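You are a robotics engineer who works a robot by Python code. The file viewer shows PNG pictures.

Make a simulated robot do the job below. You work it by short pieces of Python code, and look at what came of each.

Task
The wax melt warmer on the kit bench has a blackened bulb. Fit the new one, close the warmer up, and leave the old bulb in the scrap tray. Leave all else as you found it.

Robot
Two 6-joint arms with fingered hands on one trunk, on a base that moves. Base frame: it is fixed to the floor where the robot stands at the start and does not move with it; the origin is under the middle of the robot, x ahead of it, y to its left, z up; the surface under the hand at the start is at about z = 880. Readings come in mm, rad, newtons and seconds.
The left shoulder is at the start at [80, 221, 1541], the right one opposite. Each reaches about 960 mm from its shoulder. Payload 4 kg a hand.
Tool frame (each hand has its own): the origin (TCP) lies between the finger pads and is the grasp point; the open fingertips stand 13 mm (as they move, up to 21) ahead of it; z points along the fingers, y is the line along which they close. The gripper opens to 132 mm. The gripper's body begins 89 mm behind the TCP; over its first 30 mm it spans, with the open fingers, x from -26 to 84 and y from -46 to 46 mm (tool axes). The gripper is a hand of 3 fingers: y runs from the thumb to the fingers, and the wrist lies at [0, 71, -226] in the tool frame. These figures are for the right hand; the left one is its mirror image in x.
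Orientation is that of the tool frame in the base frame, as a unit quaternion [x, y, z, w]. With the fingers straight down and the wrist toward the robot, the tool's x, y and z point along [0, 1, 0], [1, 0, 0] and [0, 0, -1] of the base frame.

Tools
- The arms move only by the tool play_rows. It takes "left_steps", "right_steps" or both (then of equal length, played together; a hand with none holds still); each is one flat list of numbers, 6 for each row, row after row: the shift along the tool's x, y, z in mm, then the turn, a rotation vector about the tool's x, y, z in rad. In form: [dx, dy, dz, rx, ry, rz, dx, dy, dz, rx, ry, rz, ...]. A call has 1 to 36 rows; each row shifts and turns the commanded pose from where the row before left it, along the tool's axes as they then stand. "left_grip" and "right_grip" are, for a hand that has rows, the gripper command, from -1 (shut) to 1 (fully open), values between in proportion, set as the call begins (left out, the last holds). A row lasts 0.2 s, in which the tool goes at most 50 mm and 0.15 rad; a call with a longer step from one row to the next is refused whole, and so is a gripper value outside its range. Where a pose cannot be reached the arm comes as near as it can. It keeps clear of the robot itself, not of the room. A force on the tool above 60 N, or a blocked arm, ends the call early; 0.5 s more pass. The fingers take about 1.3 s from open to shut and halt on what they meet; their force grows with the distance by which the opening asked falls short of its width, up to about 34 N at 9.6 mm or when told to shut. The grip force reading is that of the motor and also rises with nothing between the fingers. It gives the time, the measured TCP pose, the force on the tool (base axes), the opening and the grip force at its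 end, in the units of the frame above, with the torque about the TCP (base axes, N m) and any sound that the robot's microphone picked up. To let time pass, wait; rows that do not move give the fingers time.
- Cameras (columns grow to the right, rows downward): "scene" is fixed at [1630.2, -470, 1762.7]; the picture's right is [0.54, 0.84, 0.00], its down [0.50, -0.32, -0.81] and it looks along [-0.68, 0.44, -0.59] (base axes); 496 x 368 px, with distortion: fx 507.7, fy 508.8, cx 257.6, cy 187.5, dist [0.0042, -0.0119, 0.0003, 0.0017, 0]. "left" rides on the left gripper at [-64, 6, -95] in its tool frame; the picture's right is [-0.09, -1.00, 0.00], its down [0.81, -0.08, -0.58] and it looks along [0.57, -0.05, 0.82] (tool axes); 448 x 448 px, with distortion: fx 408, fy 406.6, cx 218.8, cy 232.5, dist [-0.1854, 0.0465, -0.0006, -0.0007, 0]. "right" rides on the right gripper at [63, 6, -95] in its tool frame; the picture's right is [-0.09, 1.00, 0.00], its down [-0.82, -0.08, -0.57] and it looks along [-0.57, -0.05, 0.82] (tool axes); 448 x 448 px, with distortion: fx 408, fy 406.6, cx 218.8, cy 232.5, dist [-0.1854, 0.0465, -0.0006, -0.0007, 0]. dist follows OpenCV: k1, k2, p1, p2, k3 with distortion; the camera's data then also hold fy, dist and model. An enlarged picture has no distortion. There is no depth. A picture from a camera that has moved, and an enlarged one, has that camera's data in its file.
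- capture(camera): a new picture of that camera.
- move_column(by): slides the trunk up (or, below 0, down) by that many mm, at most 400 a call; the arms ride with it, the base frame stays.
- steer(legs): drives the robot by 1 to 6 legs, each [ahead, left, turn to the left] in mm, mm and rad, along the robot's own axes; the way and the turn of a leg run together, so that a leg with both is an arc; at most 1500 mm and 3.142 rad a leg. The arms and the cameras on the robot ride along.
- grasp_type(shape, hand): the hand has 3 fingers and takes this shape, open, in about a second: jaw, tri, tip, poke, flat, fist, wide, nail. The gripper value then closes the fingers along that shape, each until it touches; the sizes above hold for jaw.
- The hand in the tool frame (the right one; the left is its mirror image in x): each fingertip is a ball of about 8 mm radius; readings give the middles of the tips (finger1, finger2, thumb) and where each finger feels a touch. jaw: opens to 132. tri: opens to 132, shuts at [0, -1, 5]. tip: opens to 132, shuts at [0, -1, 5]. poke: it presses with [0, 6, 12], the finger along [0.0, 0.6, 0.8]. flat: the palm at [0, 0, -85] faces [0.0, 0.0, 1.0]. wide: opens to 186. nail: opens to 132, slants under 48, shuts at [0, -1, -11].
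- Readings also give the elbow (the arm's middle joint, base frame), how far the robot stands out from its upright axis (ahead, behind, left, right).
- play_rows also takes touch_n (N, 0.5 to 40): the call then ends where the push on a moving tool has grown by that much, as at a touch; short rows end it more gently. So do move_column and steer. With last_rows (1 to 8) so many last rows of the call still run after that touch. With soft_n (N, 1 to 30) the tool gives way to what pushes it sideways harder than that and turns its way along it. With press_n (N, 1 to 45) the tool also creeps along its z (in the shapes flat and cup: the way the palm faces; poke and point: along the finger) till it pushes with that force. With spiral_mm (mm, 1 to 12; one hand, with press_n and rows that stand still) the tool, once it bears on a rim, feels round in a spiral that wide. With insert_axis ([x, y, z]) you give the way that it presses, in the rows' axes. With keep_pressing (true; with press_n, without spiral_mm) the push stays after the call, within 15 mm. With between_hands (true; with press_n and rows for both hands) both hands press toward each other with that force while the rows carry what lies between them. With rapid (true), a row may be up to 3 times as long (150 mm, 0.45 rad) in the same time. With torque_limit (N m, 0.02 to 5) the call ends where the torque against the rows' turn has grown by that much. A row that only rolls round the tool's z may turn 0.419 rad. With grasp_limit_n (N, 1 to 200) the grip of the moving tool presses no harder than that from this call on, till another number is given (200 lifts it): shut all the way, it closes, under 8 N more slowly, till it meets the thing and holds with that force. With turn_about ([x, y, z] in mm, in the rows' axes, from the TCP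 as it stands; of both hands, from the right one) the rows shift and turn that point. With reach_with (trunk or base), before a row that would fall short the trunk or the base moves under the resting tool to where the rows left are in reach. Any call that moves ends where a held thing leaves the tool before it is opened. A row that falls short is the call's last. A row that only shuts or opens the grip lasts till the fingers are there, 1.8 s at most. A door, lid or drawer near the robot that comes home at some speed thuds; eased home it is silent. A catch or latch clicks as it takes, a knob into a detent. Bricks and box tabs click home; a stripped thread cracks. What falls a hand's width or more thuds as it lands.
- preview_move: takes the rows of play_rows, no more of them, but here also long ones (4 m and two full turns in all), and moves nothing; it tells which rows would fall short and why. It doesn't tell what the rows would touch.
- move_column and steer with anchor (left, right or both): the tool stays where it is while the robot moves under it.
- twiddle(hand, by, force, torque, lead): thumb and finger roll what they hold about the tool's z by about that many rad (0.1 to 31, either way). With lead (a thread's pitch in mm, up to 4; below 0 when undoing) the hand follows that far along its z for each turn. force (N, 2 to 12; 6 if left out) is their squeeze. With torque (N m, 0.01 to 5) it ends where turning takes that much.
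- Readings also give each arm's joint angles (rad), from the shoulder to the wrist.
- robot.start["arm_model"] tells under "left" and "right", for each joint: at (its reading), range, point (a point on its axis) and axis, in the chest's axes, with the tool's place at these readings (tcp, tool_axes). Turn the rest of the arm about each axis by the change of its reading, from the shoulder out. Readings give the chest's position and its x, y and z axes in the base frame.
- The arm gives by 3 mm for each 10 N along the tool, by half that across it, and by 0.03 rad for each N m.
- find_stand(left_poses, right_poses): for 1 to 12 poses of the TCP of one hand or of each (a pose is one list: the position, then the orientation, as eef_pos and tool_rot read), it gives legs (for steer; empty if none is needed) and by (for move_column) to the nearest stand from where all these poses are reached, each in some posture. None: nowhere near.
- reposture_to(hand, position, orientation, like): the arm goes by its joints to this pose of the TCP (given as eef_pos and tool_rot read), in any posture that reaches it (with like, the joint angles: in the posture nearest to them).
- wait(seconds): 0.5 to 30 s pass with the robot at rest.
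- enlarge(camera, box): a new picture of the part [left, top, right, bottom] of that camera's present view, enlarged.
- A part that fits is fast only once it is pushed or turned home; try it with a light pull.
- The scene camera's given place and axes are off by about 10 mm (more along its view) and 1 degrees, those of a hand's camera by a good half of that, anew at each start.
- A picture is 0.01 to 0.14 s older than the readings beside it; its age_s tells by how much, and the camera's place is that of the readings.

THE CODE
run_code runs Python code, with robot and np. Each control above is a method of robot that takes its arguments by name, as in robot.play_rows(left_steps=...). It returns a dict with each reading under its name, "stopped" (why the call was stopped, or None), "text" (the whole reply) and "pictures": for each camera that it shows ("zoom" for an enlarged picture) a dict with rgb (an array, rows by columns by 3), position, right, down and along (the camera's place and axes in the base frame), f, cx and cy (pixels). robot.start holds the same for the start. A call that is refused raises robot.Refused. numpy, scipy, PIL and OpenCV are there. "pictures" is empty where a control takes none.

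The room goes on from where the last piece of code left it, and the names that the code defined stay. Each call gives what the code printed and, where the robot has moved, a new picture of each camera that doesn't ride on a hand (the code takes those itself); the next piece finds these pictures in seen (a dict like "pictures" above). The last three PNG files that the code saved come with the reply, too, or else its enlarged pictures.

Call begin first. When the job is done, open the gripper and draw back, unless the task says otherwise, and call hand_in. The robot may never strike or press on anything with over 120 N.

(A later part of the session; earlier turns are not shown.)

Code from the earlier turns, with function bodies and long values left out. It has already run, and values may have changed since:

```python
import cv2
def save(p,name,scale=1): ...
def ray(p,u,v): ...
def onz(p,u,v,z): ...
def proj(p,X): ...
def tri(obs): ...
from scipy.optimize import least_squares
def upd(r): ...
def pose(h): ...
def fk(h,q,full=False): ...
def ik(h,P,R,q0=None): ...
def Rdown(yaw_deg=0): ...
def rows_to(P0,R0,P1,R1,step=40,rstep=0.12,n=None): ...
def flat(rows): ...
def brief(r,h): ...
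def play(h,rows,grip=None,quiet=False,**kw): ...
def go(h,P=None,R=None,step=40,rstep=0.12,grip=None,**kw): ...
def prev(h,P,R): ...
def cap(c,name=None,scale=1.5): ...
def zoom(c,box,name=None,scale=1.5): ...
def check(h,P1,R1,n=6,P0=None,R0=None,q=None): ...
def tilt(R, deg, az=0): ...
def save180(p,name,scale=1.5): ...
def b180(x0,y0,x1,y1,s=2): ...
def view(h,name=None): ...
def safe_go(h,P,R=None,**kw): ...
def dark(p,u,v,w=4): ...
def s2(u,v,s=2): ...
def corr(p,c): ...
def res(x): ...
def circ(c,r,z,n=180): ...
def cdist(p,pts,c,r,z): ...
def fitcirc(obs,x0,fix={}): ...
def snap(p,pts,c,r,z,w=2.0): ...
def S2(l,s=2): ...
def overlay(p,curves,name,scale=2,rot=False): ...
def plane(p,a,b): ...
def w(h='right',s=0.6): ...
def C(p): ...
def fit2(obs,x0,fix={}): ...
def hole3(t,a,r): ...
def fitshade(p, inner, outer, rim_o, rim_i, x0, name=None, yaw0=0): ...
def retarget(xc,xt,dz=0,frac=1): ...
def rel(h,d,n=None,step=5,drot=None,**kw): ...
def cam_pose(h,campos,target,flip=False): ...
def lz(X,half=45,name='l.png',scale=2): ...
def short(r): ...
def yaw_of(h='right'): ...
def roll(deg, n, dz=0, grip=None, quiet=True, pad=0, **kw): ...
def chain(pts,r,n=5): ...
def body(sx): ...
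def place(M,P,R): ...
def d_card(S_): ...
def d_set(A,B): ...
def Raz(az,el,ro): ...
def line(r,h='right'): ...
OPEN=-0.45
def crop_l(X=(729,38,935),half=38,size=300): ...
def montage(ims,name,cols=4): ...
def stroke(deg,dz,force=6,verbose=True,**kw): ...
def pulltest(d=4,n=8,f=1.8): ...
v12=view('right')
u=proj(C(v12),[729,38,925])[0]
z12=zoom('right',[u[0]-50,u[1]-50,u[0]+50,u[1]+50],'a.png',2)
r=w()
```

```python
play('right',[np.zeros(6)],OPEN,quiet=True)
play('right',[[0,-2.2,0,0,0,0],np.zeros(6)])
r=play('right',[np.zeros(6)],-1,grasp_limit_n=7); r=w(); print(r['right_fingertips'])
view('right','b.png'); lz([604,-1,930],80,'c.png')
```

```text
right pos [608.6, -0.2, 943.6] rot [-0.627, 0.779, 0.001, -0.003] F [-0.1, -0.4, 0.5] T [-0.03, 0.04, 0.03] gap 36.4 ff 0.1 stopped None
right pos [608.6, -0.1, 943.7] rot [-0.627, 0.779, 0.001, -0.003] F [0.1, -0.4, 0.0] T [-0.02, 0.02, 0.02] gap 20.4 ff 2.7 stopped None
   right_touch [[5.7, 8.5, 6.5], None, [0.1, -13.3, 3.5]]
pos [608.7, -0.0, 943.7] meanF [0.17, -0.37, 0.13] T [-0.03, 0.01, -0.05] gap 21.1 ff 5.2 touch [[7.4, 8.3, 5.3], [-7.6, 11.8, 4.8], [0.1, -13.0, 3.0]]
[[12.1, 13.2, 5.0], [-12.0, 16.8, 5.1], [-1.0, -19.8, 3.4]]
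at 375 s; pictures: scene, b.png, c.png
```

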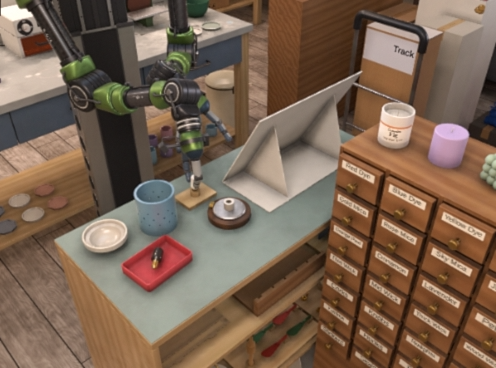

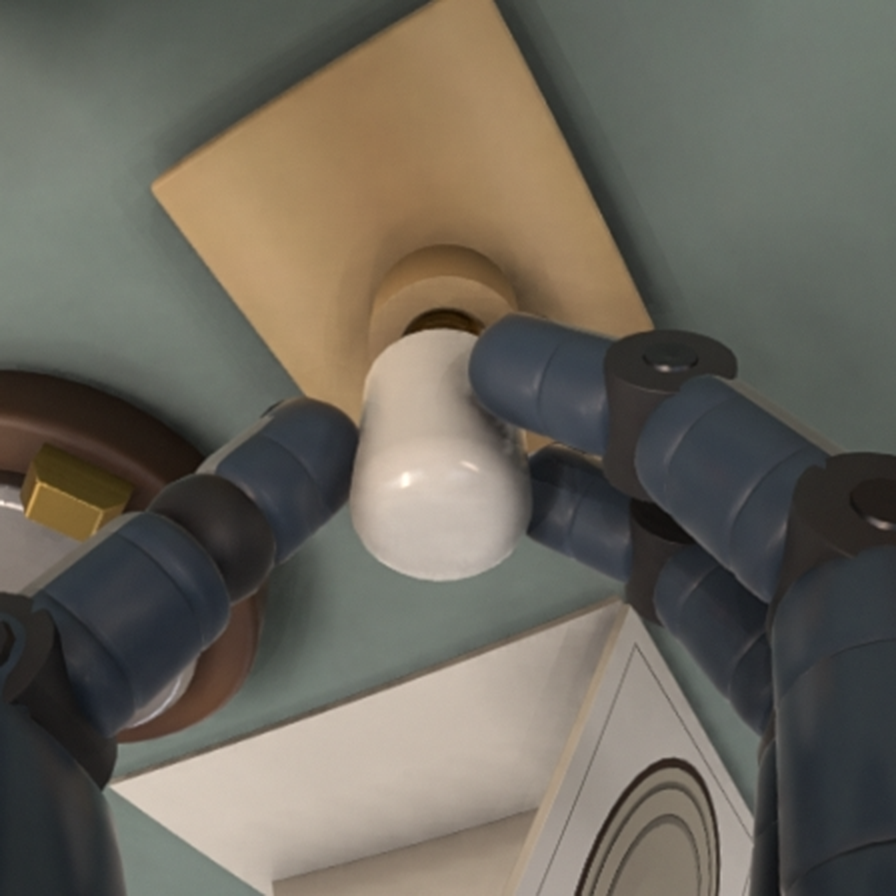

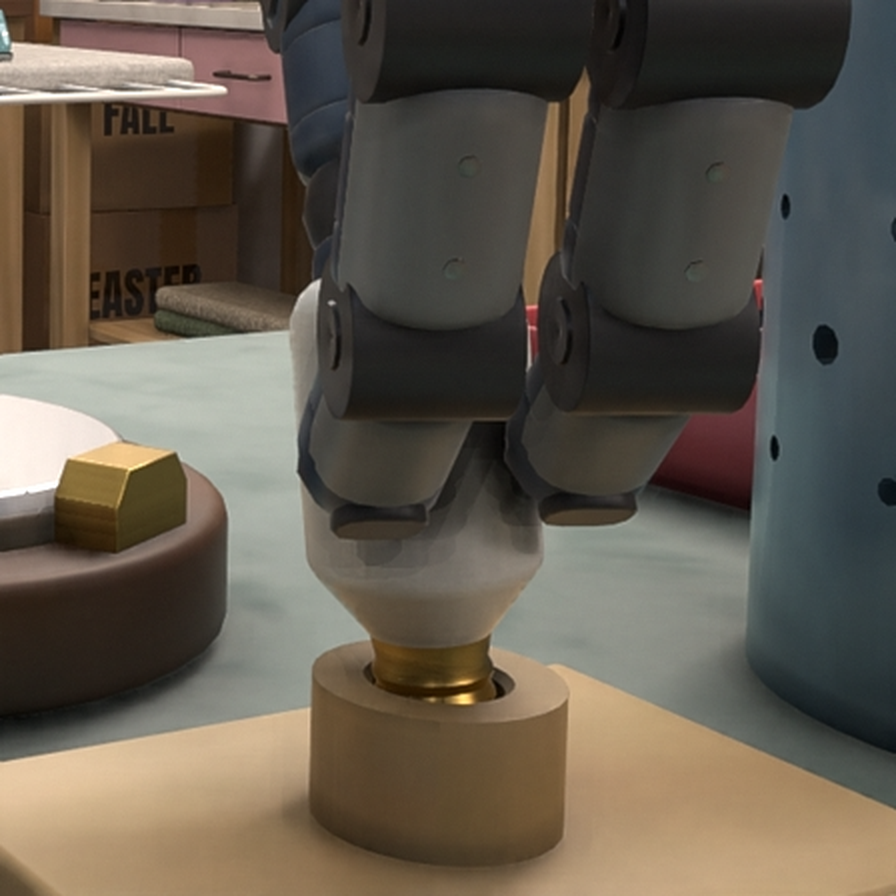

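```python
play('right',[np.zeros(6)],-0.35,quiet=True)
play('right',[[-0.5,0.5,0,0,0,0],np.zeros(6)])
r=play('right',[np.zeros(6)],-0.56,quiet=True); print(r['right_finger_gap'],r['right_fingertips'])
r=play('right',[np.zeros(6)],-1,grasp_limit_n=9); r=w(); print(r['right_fingertips'])
view('right','b.png'); lz([604,-1,930],80,'c.png')
```

```text
right pos [608.7, -0.0, 943.7] rot [-0.627, 0.779, 0.001, -0.003] F [0.0, 1.4, -0.9] T [-0.02, -0.03, 0.0] gap 43.1 ff 0.1 stopped None
29.9 [[12.1, 22.0, 4.7], [-12.4, 22.0, 4.2], [0.2, -22.5, 3.4]]
right pos [608.2, 0.1, 943.3] rot [-0.627, 0.779, 0.001, -0.003] F [-0.4, -0.2, 0.2] T [0.01, 0.01, 0.0] gap 16.4 ff 8.1 stopped None
   right_touch [[6.8, 6.5, 5.8], [-9.3, 12.4, 5.5], [-0.9, -12.5, 4.6]]
pos [608.3, 0.1, 943.2] meanF [-0.11, -0.05, -0.29] T [-0.01, 0.01, -0.02] gap 15.9 ff 6.3 touch [[7.5, 6.1, 6.3], [-9.4, 13.3, 5.3], [-1.9, -12.6, 3.7]]
[[12.3, 10.6, 5.3], [-12.2, 18.1, 6.1], [-0.3, -18.5, 3.8]]
at 380 s; pictures: scene, b.png, c.png
```

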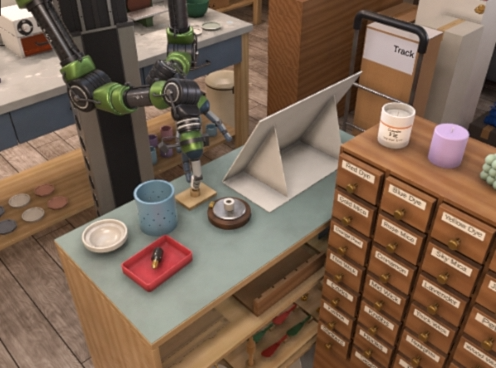

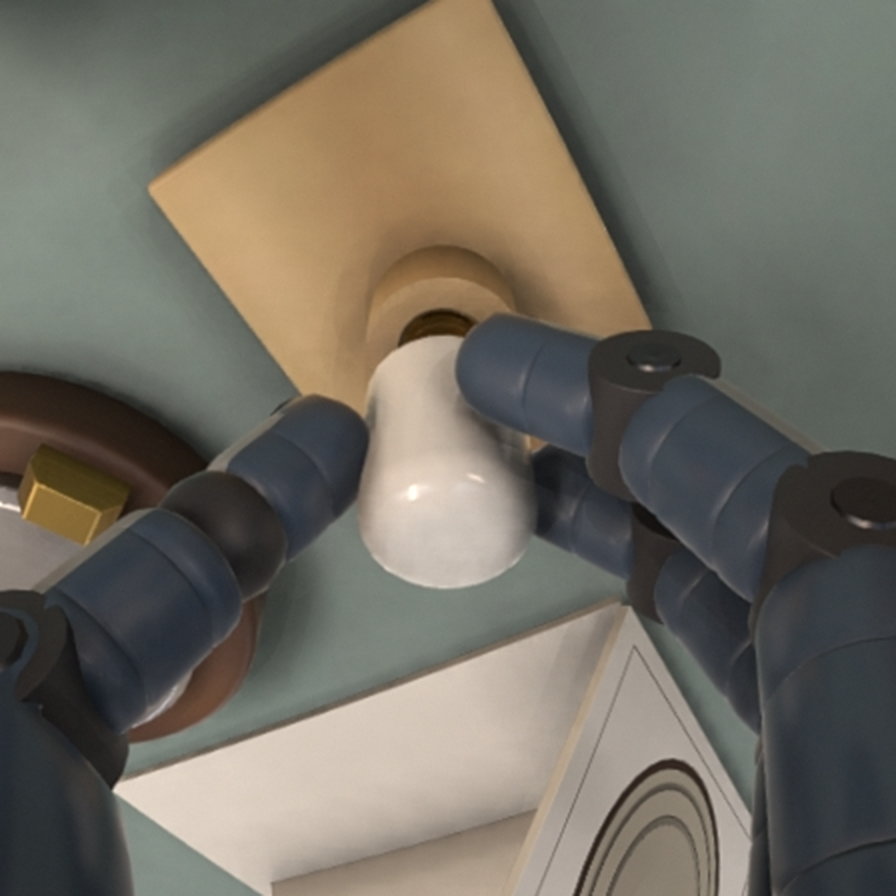

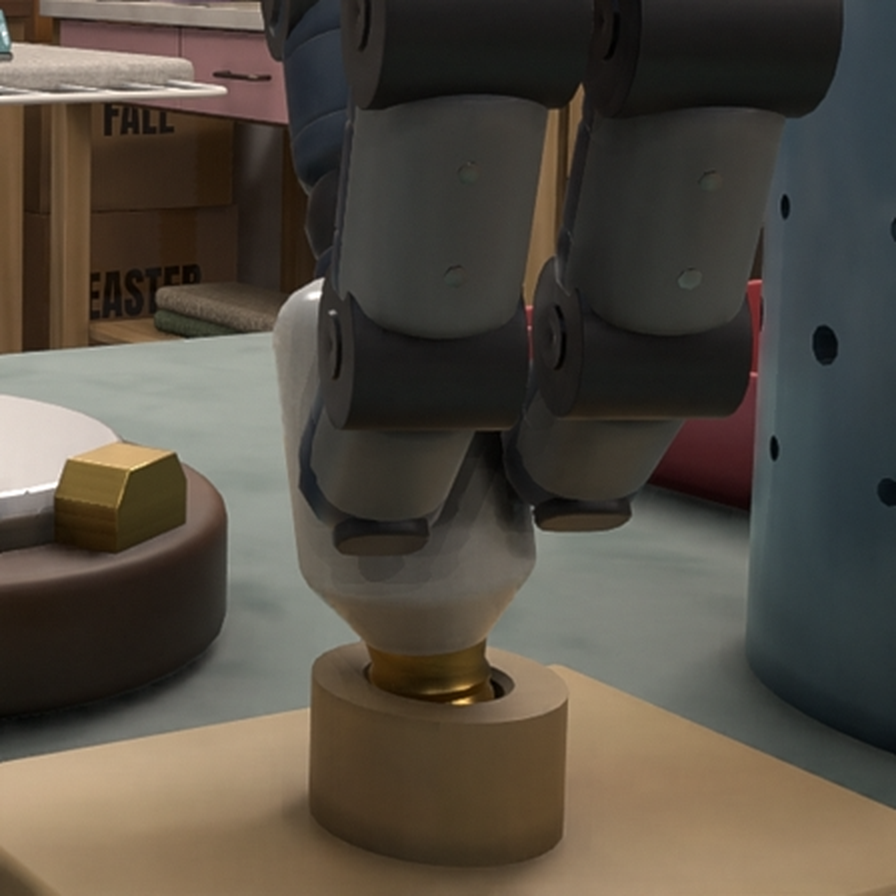

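```python
play('right',[np.zeros(6)],-0.3,quiet=True); w()
v14=view('right','b.png'); lz([604,-1,930],80,'c.png')
```

```text
pos [608.3, 0.1, 943.2] meanF [-0.23, 0.17, -0.4] T [0.02, 0.01, 0.0] gap 45.8 ff 0.0 touch None
at 382 s; pictures: scene, b.png, c.png
```

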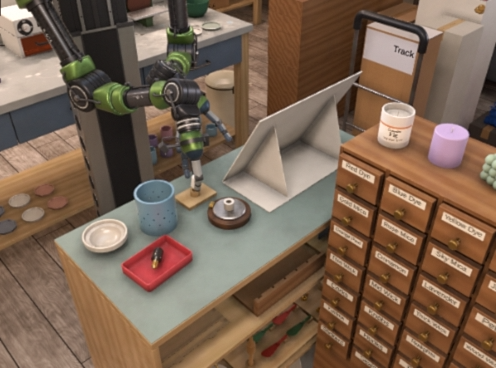

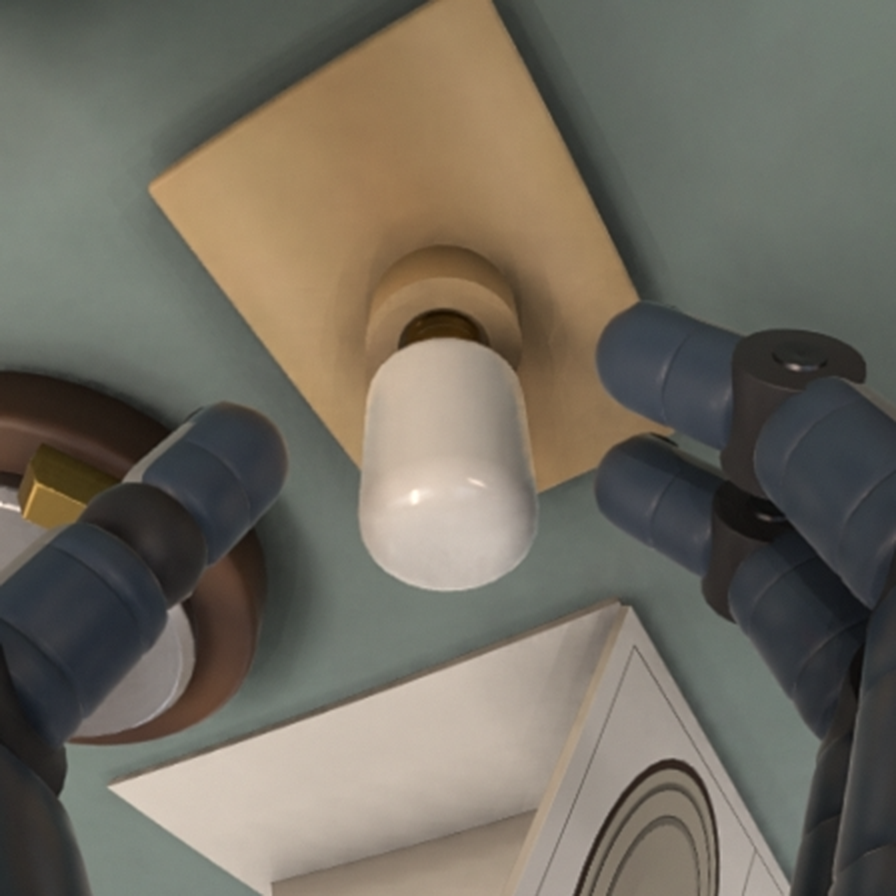

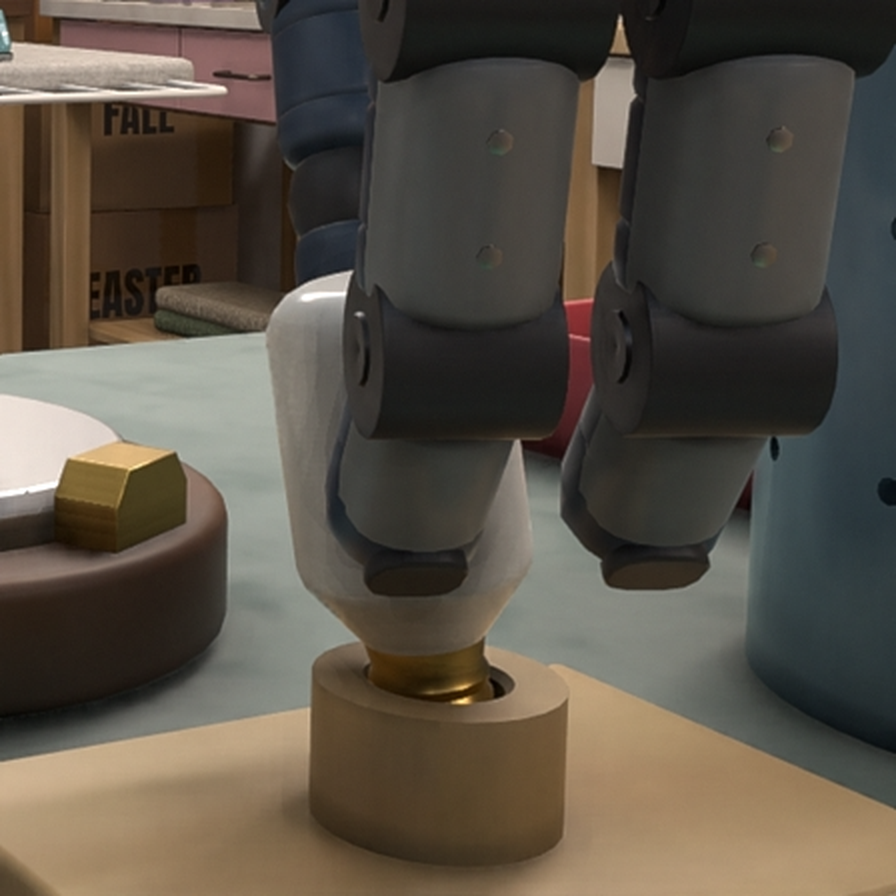

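```python
# bulb profile: (height above cap tip, radius)
PROF=np.array([(0,2.2),(2.5,4.8),(5,6.6),(17,6.6),(21,6.5),(29,12.9),(45,12.9),(56.5,12.9),(58.5,12.5),(60.3,11.3),(61.6,9.5),(62.2,7)])
def bulbpts(T,ax,lo=0):
    ax=ax/np.linalg.norm(ax); e1=np.cross(ax,[1,0,0]); e1/=np.linalg.norm(e1); e2=np.cross(ax,e1); a=np.linspace(0,2*np.pi,48)
    return np.vstack([T+h*ax+r*(np.outer(np.cos(a),e1)+np.outer(np.sin(a),e2)) for h,r in PROF if h>=lo])
def sil_d(p,pts3,uv):
    hull=cv2.convexHull(proj(p,pts3).astype(np.float32)*50)
    return [-cv2.pointPolygonTest(hull,(float(u*50),float(v*50)),True)/50 for u,v in uv]
def fitbulb(p,glass,cap_pts,x0,zprior=None):
    g=S2(glass); c=S2(cap_pts)
    def f(x):
        ax=np.array([x[3]/100,x[4]/100,1.]); B=bulbpts(x[:3],ax); n=48
        o=sil_d(p,B[4*n:],g)+(sil_d(p,B[:5*n],c) if c else [])
        if zprior is not None: o.append((x[2]-zprior)*1.0)
        return o
    def J(x):
        return np.array([(np.array(f(x+d*.1))-np.array(f(x-d*.1)))/.2 for d in np.eye(5)]).T
    s=least_squares(f,np.array(x0,float),jac=J); x=s.x
    print('tip',x[:3],'lean deg x,y',np.degrees(x[3:]/100),'rms',np.sqrt(np.mean(s.fun**2))); return x
pv=C(v14)
print(fit2([(pv,S2([(367,345),(385,297),(442,276),(500,300),(521,350)]))],[606,0,13.3,910],{2:13.3,3:910}))
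xb_=fitbulb(pv,[(359,510),(380,565),(447,590),(515,565),(538,510),(362,440),(368,385),(400,347),(442,338),(490,348),(519,380),(528,440)],[(442,311),(412,322),(475,322)],[606,0,892,0,10],892)
overlay(pv,[bulbpts(xb_[:3],np.array([xb_[3]/100,xb_[4]/100,1]))],'a.png')
```

```text
(array([605.467,  -1.176,  13.3  , 910.   ]), np.float64(1.4361154792597968))
tip [606.636   2.053 894.541] lean deg x,y [0.365 2.102] rms 1.2240318112363988
at 382 s; pictures: a.png
```

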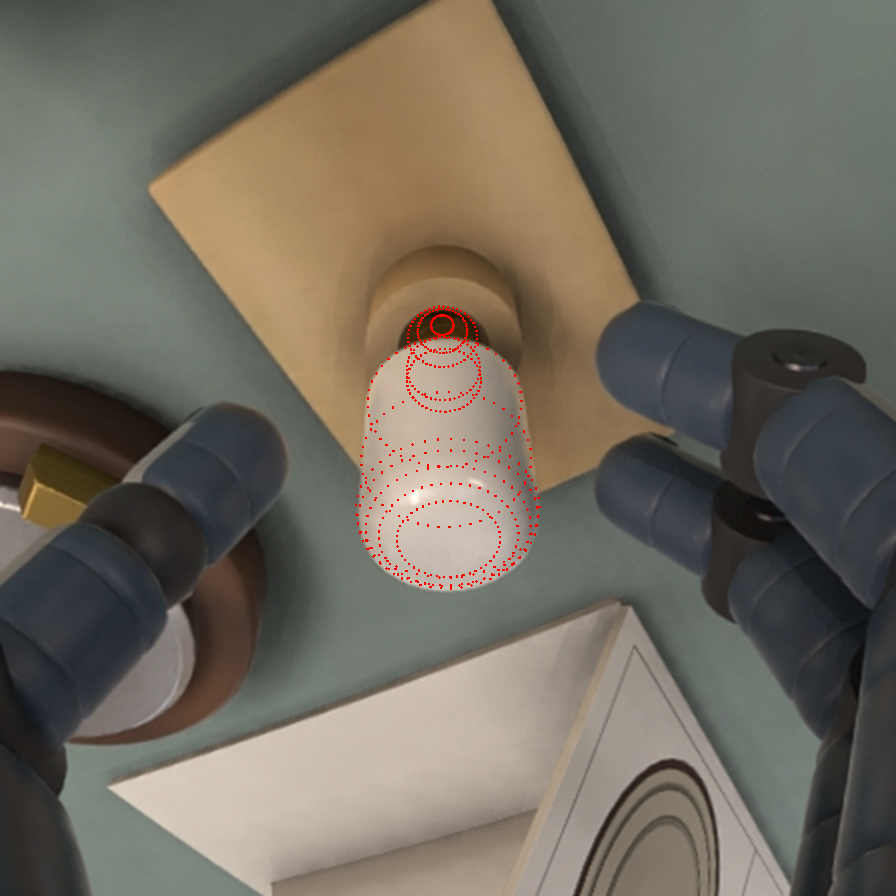

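```python
P0,R0=pose('right')
Rn=tilt(R0,7,72+180)
play('right',rows_to(P0,R0,P0+[0.8,4.3,0],Rn,n=4)+[np.zeros(6)])
v14=view('right','b.png'); lz([604,-1,930],80,'c.png')
```

```text
right pos [608.3, 4.3, 942.1] rot [-0.626, 0.777, -0.034, -0.052] F [-1.3, 0.4, 0.1] T [-0.04, 0.02, -0.03] gap 45.8 ff 0.1 stopped None
at 383 s; pictures: scene, b.png, c.png
```

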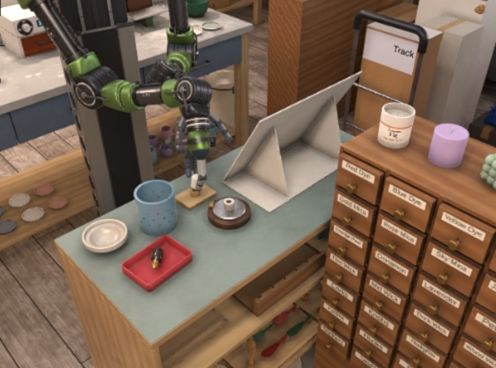

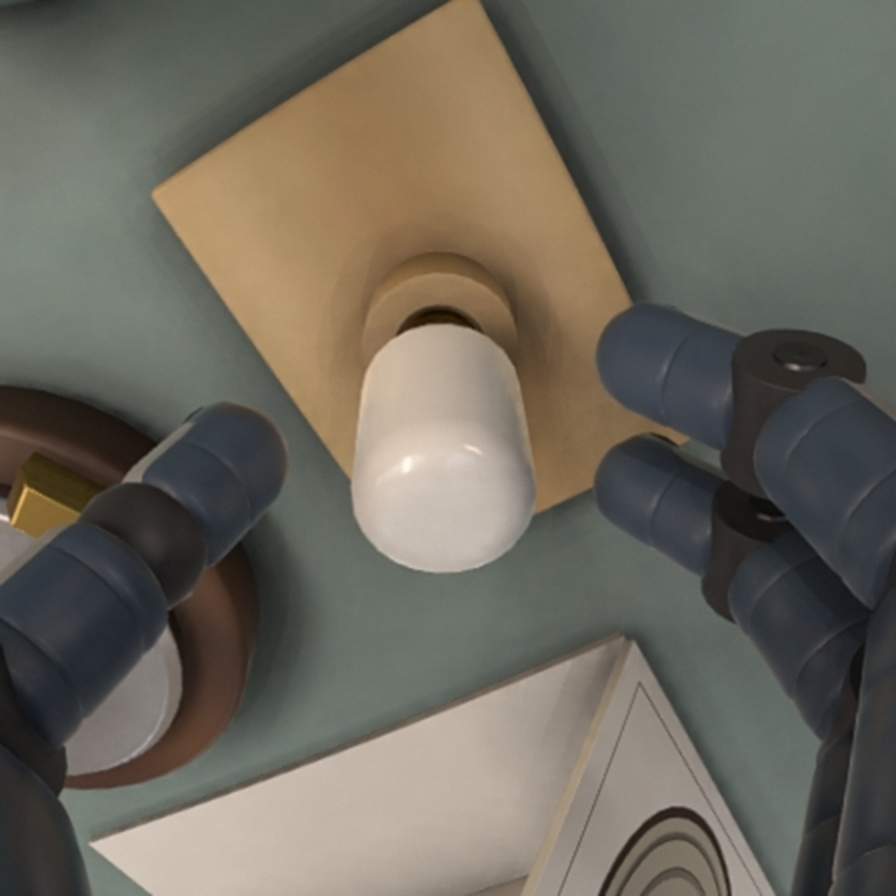

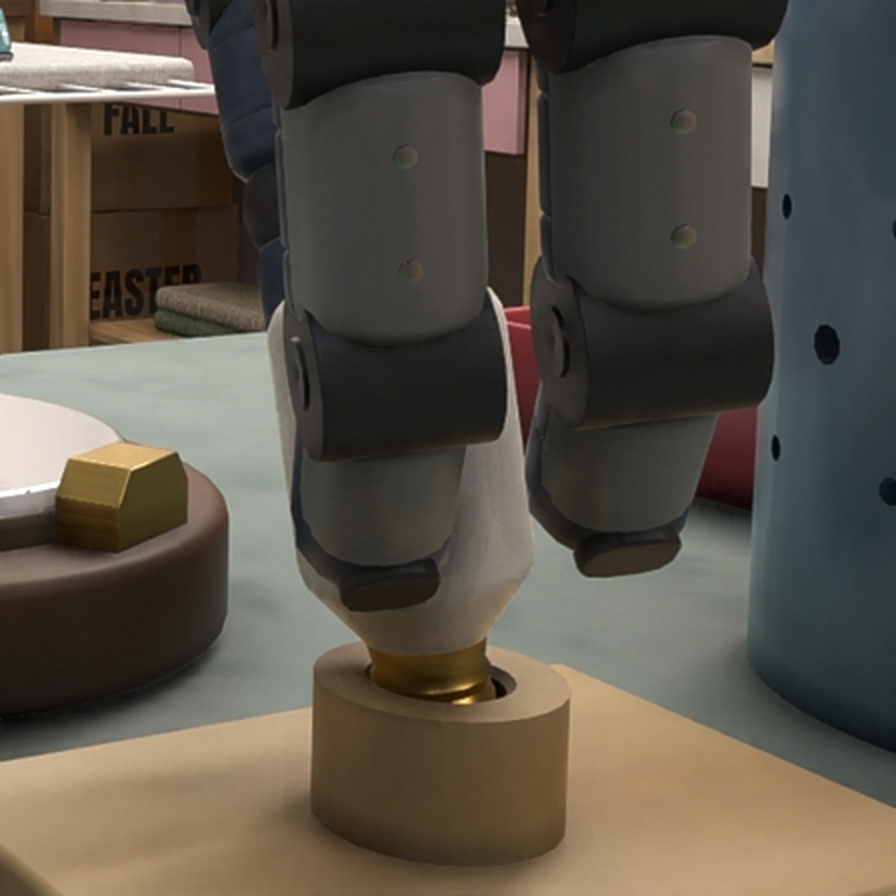

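```python
play('right',[[-0.8,0,-0.8,0,0,0],np.zeros(6)])
r=play('right',[np.zeros(6)],-1,grasp_limit_n=7); r=w(); print(r['right_fingertips'])
view('right','b.png'); lz([604,-1,930],80,'c.png')
```

```text
right pos [608.8, 3.7, 942.7] rot [-0.626, 0.777, -0.034, -0.052] F [0.0, -0.2, -0.6] T [0.02, -0.01, 0.02] gap 45.8 ff 0.1 stopped None
right pos [608.9, 3.7, 942.9] rot [-0.626, 0.777, -0.034, -0.052] F [0.1, 0.7, 1.3] T [0.0, -0.01, 0.01] gap 16.2 ff 4.8 stopped None
   right_touch [[7.4, 12.1, 5.0], [-7.8, 12.3, 6.1], [-0.7, -10.7, 3.7]]
pos [609.0, 3.8, 942.9] meanF [-0.16, 0.19, 0.02] T [-0.01, 0.03, -0.02] gap 16.5 ff 6.1 touch [[7.4, 12.0, 4.0], [-8.0, 12.0, 5.9], [-1.8, -10.6, 4.2]]
[[12.2, 16.9, 4.4], [-11.8, 16.7, 6.2], [-0.9, -17.7, 3.8]]
at 386 s; pictures: scene, b.png, c.png
```

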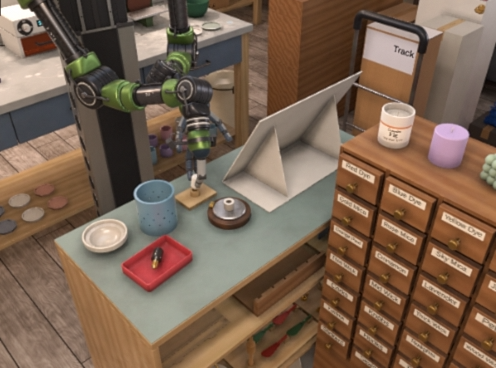

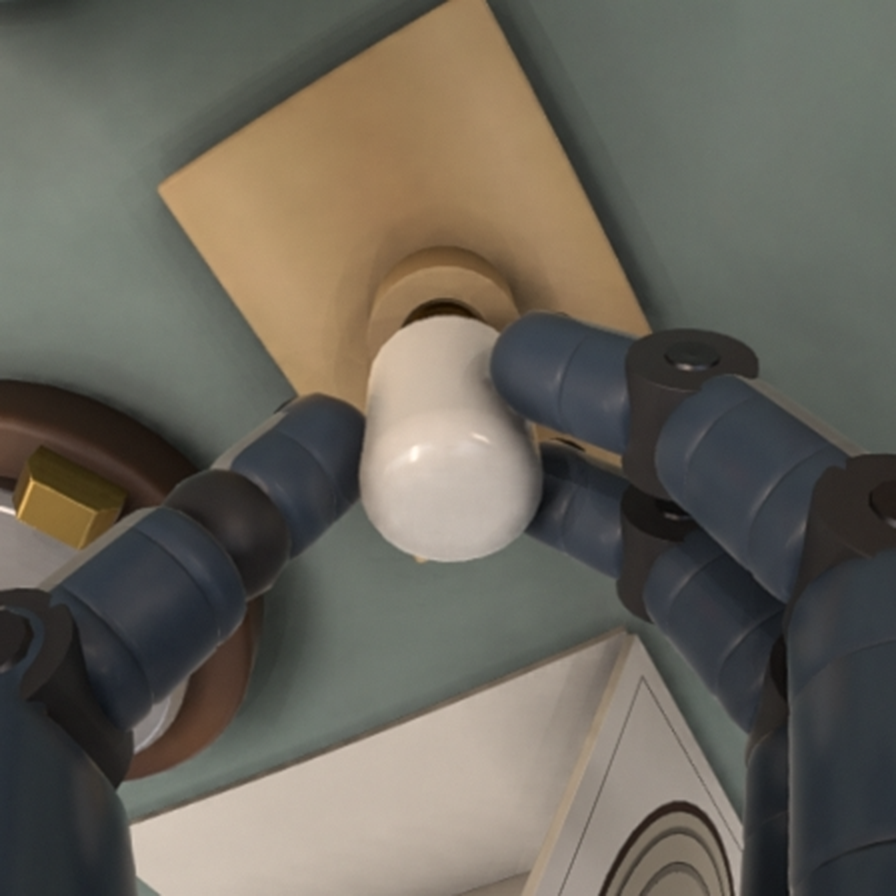

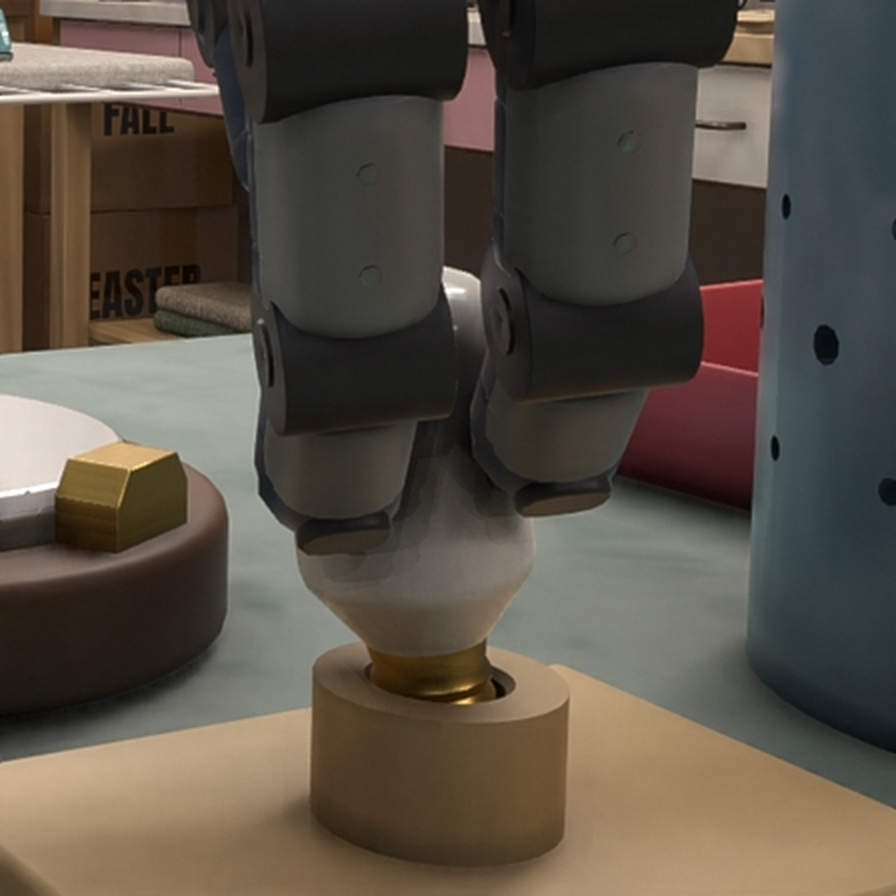

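```python
P0,R0=pose('right'); piv=P0+R0.apply([0,0,42]); Rv=Rdown(168)
play('right',rows_to(P0,R0,piv-Rv.apply([0,0,42])+[0,0,2],Rv,n=6))
r=rel('right',[0,0,8],step=1.5,touch_n=2.5); lz([604,-1,930],80,'a.png')
if not r['stopped']:
    r=rel('right',[0,0,25],step=3,touch_n=2.5); w()
    view('right','b.png'); lz([604,-1,940],80,'c.png')
```

```text
right pos [607.0, 0.3, 945.7] rot [-0.63, 0.776, 0.0, -0.005] F [-0.1, 0.5, -0.3] T [0.0, -0.02, 0.02] gap 17.5 ff 7.2 stopped None
   right_touch [[7.3, 10.4, 5.6], [-8.0, 11.7, 6.0], [-0.6, -11.1, 3.8]]
right pos [606.4, -0.1, 952.1] rot [-0.63, 0.776, 0.0, -0.004] F [-1.2, 0.1, 0.0] T [0.03, 0.02, -0.04] gap 17.5 ff 6.9 stopped None
   right_touch [[7.3, 10.6, 4.9], [-7.4, 12.4, 5.6], [-1.1, -10.9, 4.8]]
right pos [606.9, -2.1, 978.5] rot [-0.63, 0.776, 0.0, -0.004] F [-0.1, -0.2, -0.3] T [-0.03, -0.01, 0.02] gap 17.5 ff 6.7 stopped None
   right_touch [[7.4, 10.9, 5.3], [-8.3, 12.4, 5.1], [0.0, -11.5, 3.9]]
pos [606.9, -2.0, 978.7] meanF [0.03, 0.18, 0.01] T [0.03, 0.0, 0.02] gap 17.5 ff 6.4 touch [[6.5, 10.9, 4.9], [-8.7, 12.1, 6.2], [-0.9, -11.0, 4.2]]
at 392 s; pictures: scene, a.png, b.png, c.png
```

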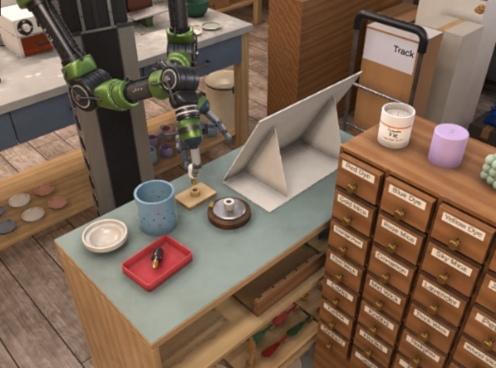

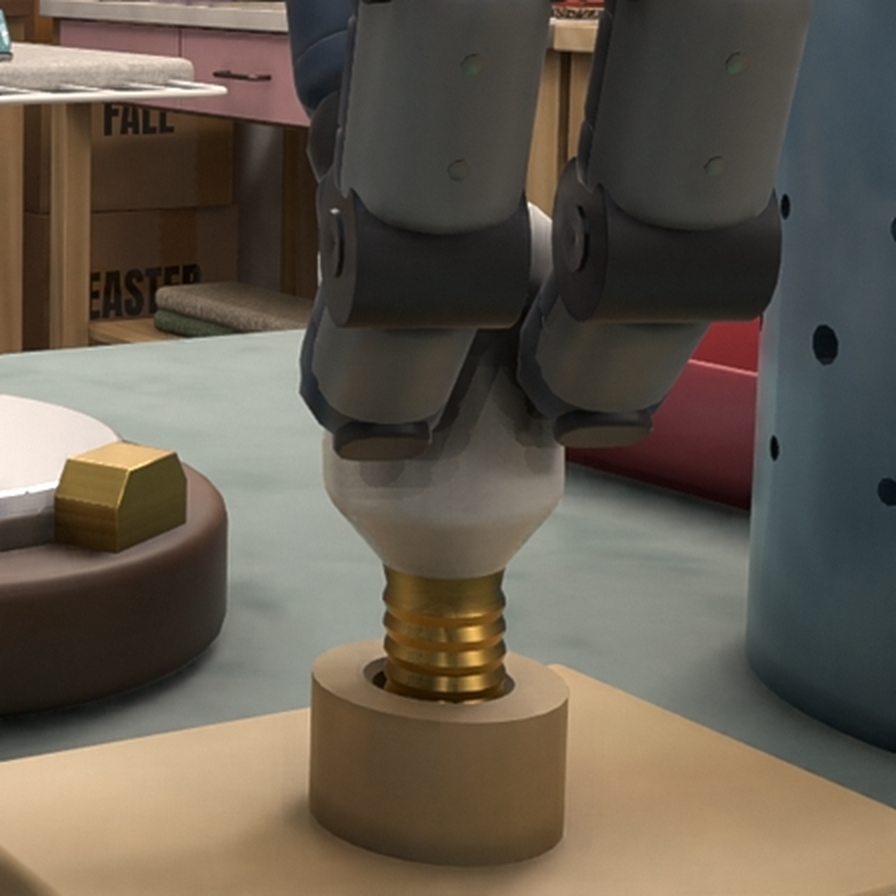

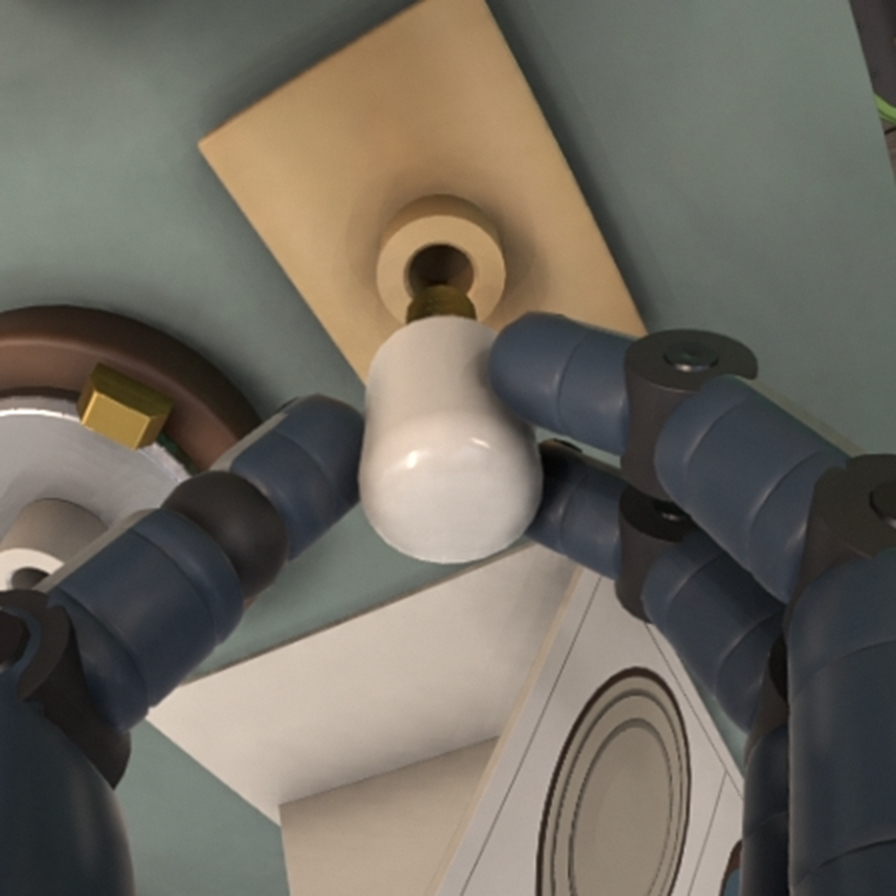

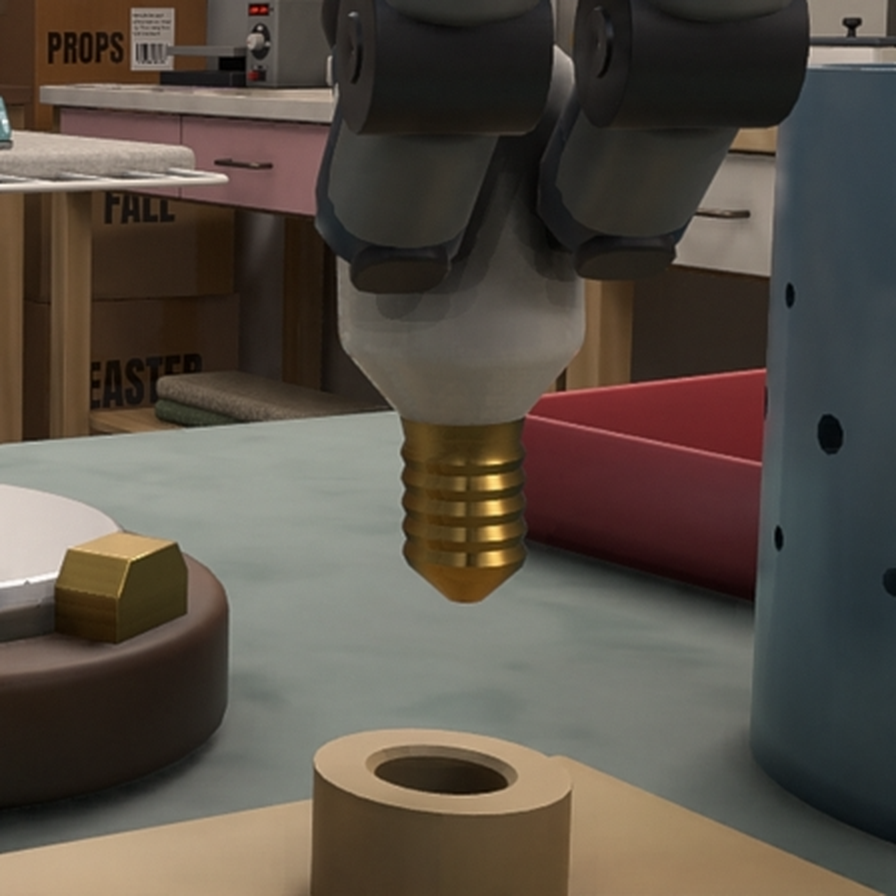

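```python
play('right',[np.zeros(6)],-1,grasp_limit_n=9,quiet=True)
rel('right',[0,0,22],step=8)
safe_go('right',(730,38.3,1000),Rdown(187),step=15)
r=rel('right',[0,0,-16],step=4,touch_n=2.5)
def look(n1='a.png',n2='b.png'):
    a=lz([729,38,945],45,n1)
    p=view('right'); b=zoom('right',[170,100,270,200],n2,2); return a,b
a,b=look()
```

```text
right pos [607.6, -0.1, 1001.6] rot [-0.63, 0.777, 0.001, -0.002] F [-1.4, -0.2, -0.5] T [0.04, -0.01, 0.0] gap 17.4 ff 9.2 stopped None
   right_touch [[7.1, 10.8, 4.5], [-8.2, 12.6, 5.5], [-1.6, -10.4, 3.5]]
right pos [730.6, 37.2, 999.3] rot [0.749, -0.663, -0.001, -0.002] F [1.0, -0.5, -0.3] T [0.02, 0.01, -0.01] gap 17.4 ff 9.1 stopped None
   right_touch [[6.5, 10.3, 5.4], [-8.4, 12.2, 5.2], [-0.8, -10.2, 4.0]]
right pos [730.8, 37.6, 983.2] rot [0.749, -0.663, -0.002, -0.002] F [0.5, 0.3, -1.1] T [0.02, 0.01, -0.02] gap 17.4 ff 8.6 stopped None
   right_touch [[6.0, 11.0, 4.6], [-8.3, 12.0, 4.9], [-1.2, -11.1, 4.2]]
at 397 s; pictures: scene, a.png, b.png
```

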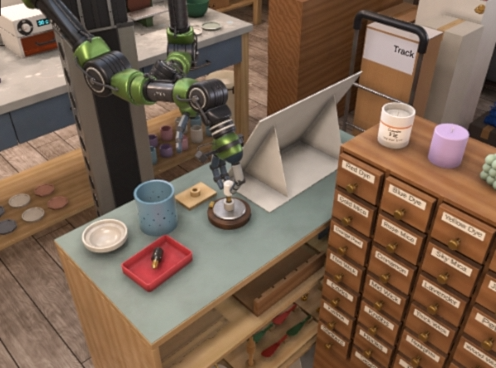

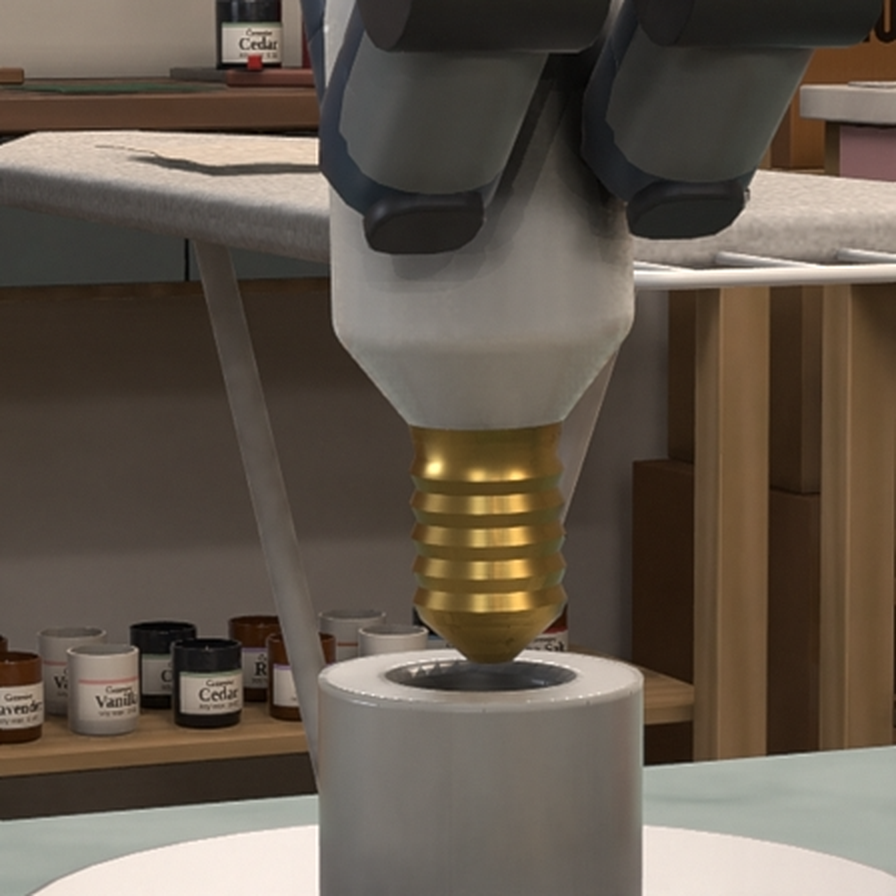

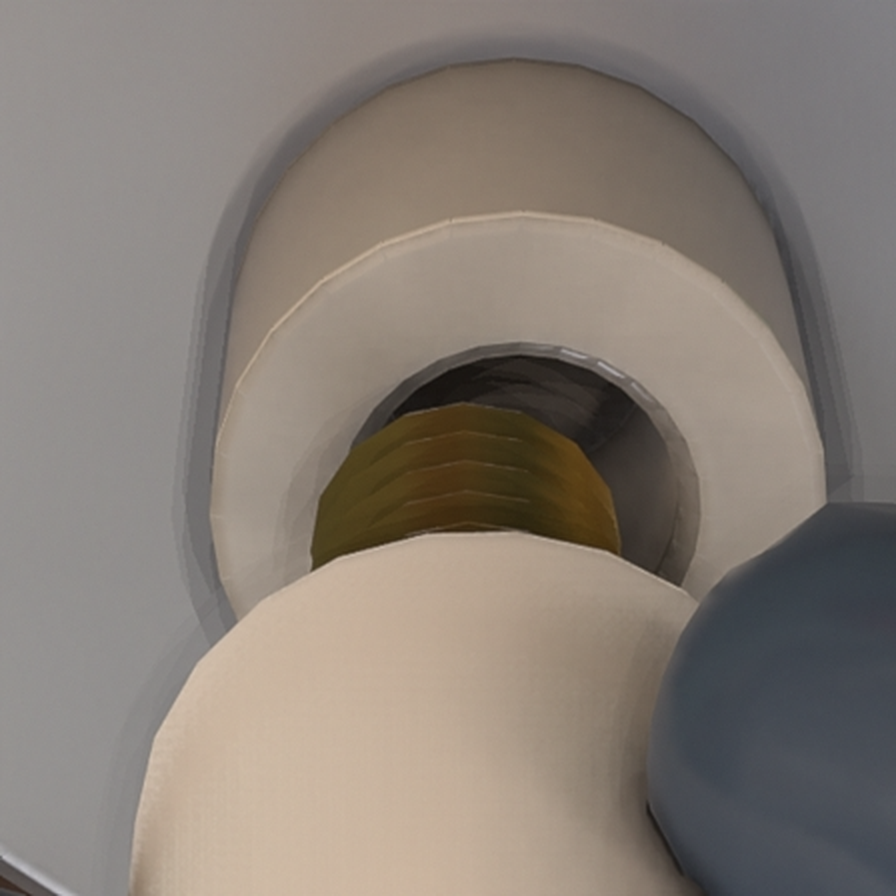

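```python
P0,R0=pose('right')
play('right',rows_to(P0,R0,P0+[-2.7,0.3,0],tilt(R0,1.2,77),n=3)+[np.zeros(6)])
a,b=look()
```

```text
right pos [726.6, 37.7, 982.9] rot [0.749, -0.663, -0.002, -0.008] F [-0.3, 1.0, 0.3] T [-0.03, 0.03, -0.04] gap 17.4 ff 8.8 stopped None
   right_touch [[7.6, 10.5, 5.5], [-7.8, 12.0, 4.8], [-1.2, -11.7, 4.1]]
at 398 s; pictures: scene, a.png, b.png
```

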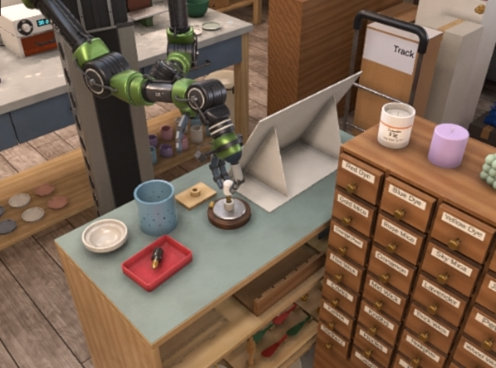

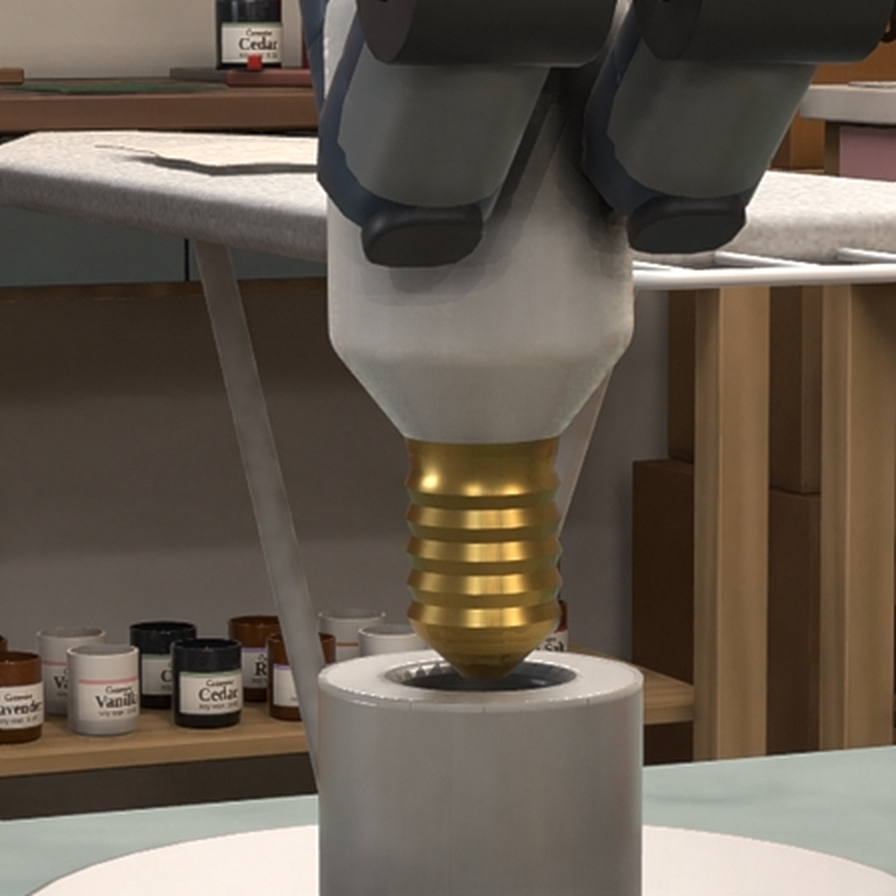

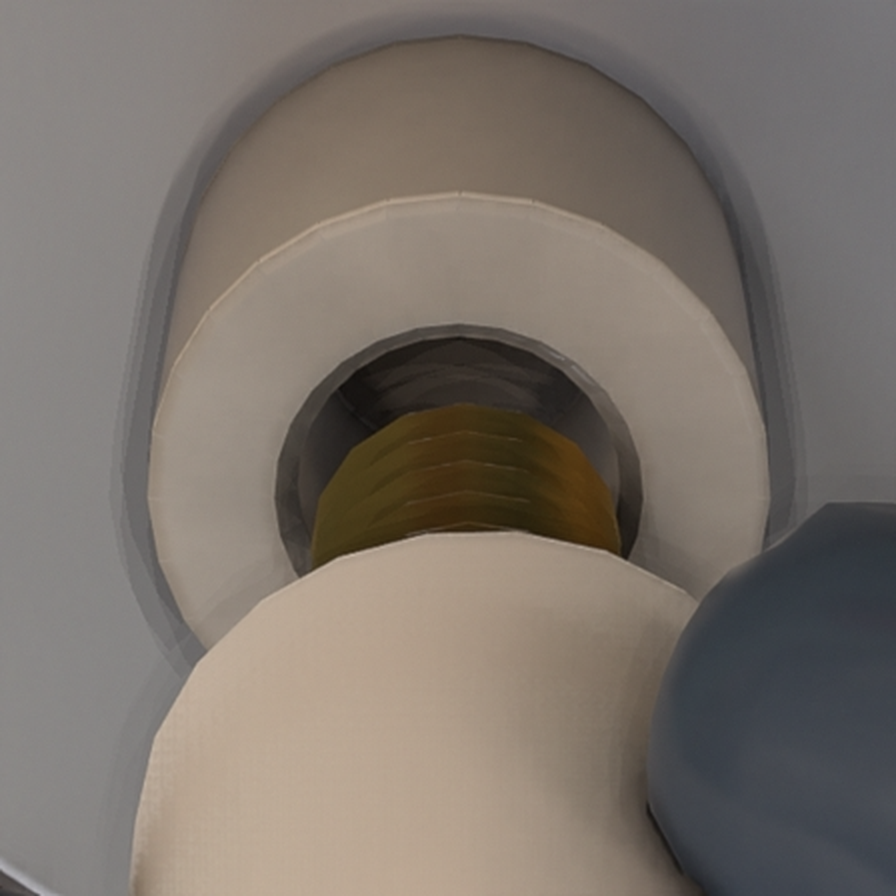

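```python
r=rel('right',[0,0,-16],n=20,touch_n=2.5); w()
a,b=look()
```

```text
right pos [727.6, 37.3, 973.2] rot [0.749, -0.663, -0.003, -0.009] F [1.8, -0.8, 0.0] T [-0.02, -0.02, -0.04] gap 17.4 ff 9.0 stopped stopped in row 16 (right hand): the force on the tool changed by as much as was asked; the commanded pose now lies on the row's line, as far along as the tool got
   right_touch [[6.9, 11.3, 5.5], [-8.1, 10.7, 4.9], [0.0, -12.3, 3.7]]
pos [727.5, 37.4, 973.3] meanF [1.41, -0.98, 0.09] T [0.05, 0.0, 0.04] gap 17.4 ff 9.1 touch [[7.0, 11.4, 5.0], [-7.8, 10.4, 4.7], [-1.3, -12.2, 3.8]]
at 402 s; pictures: scene, a.png, b.png
```

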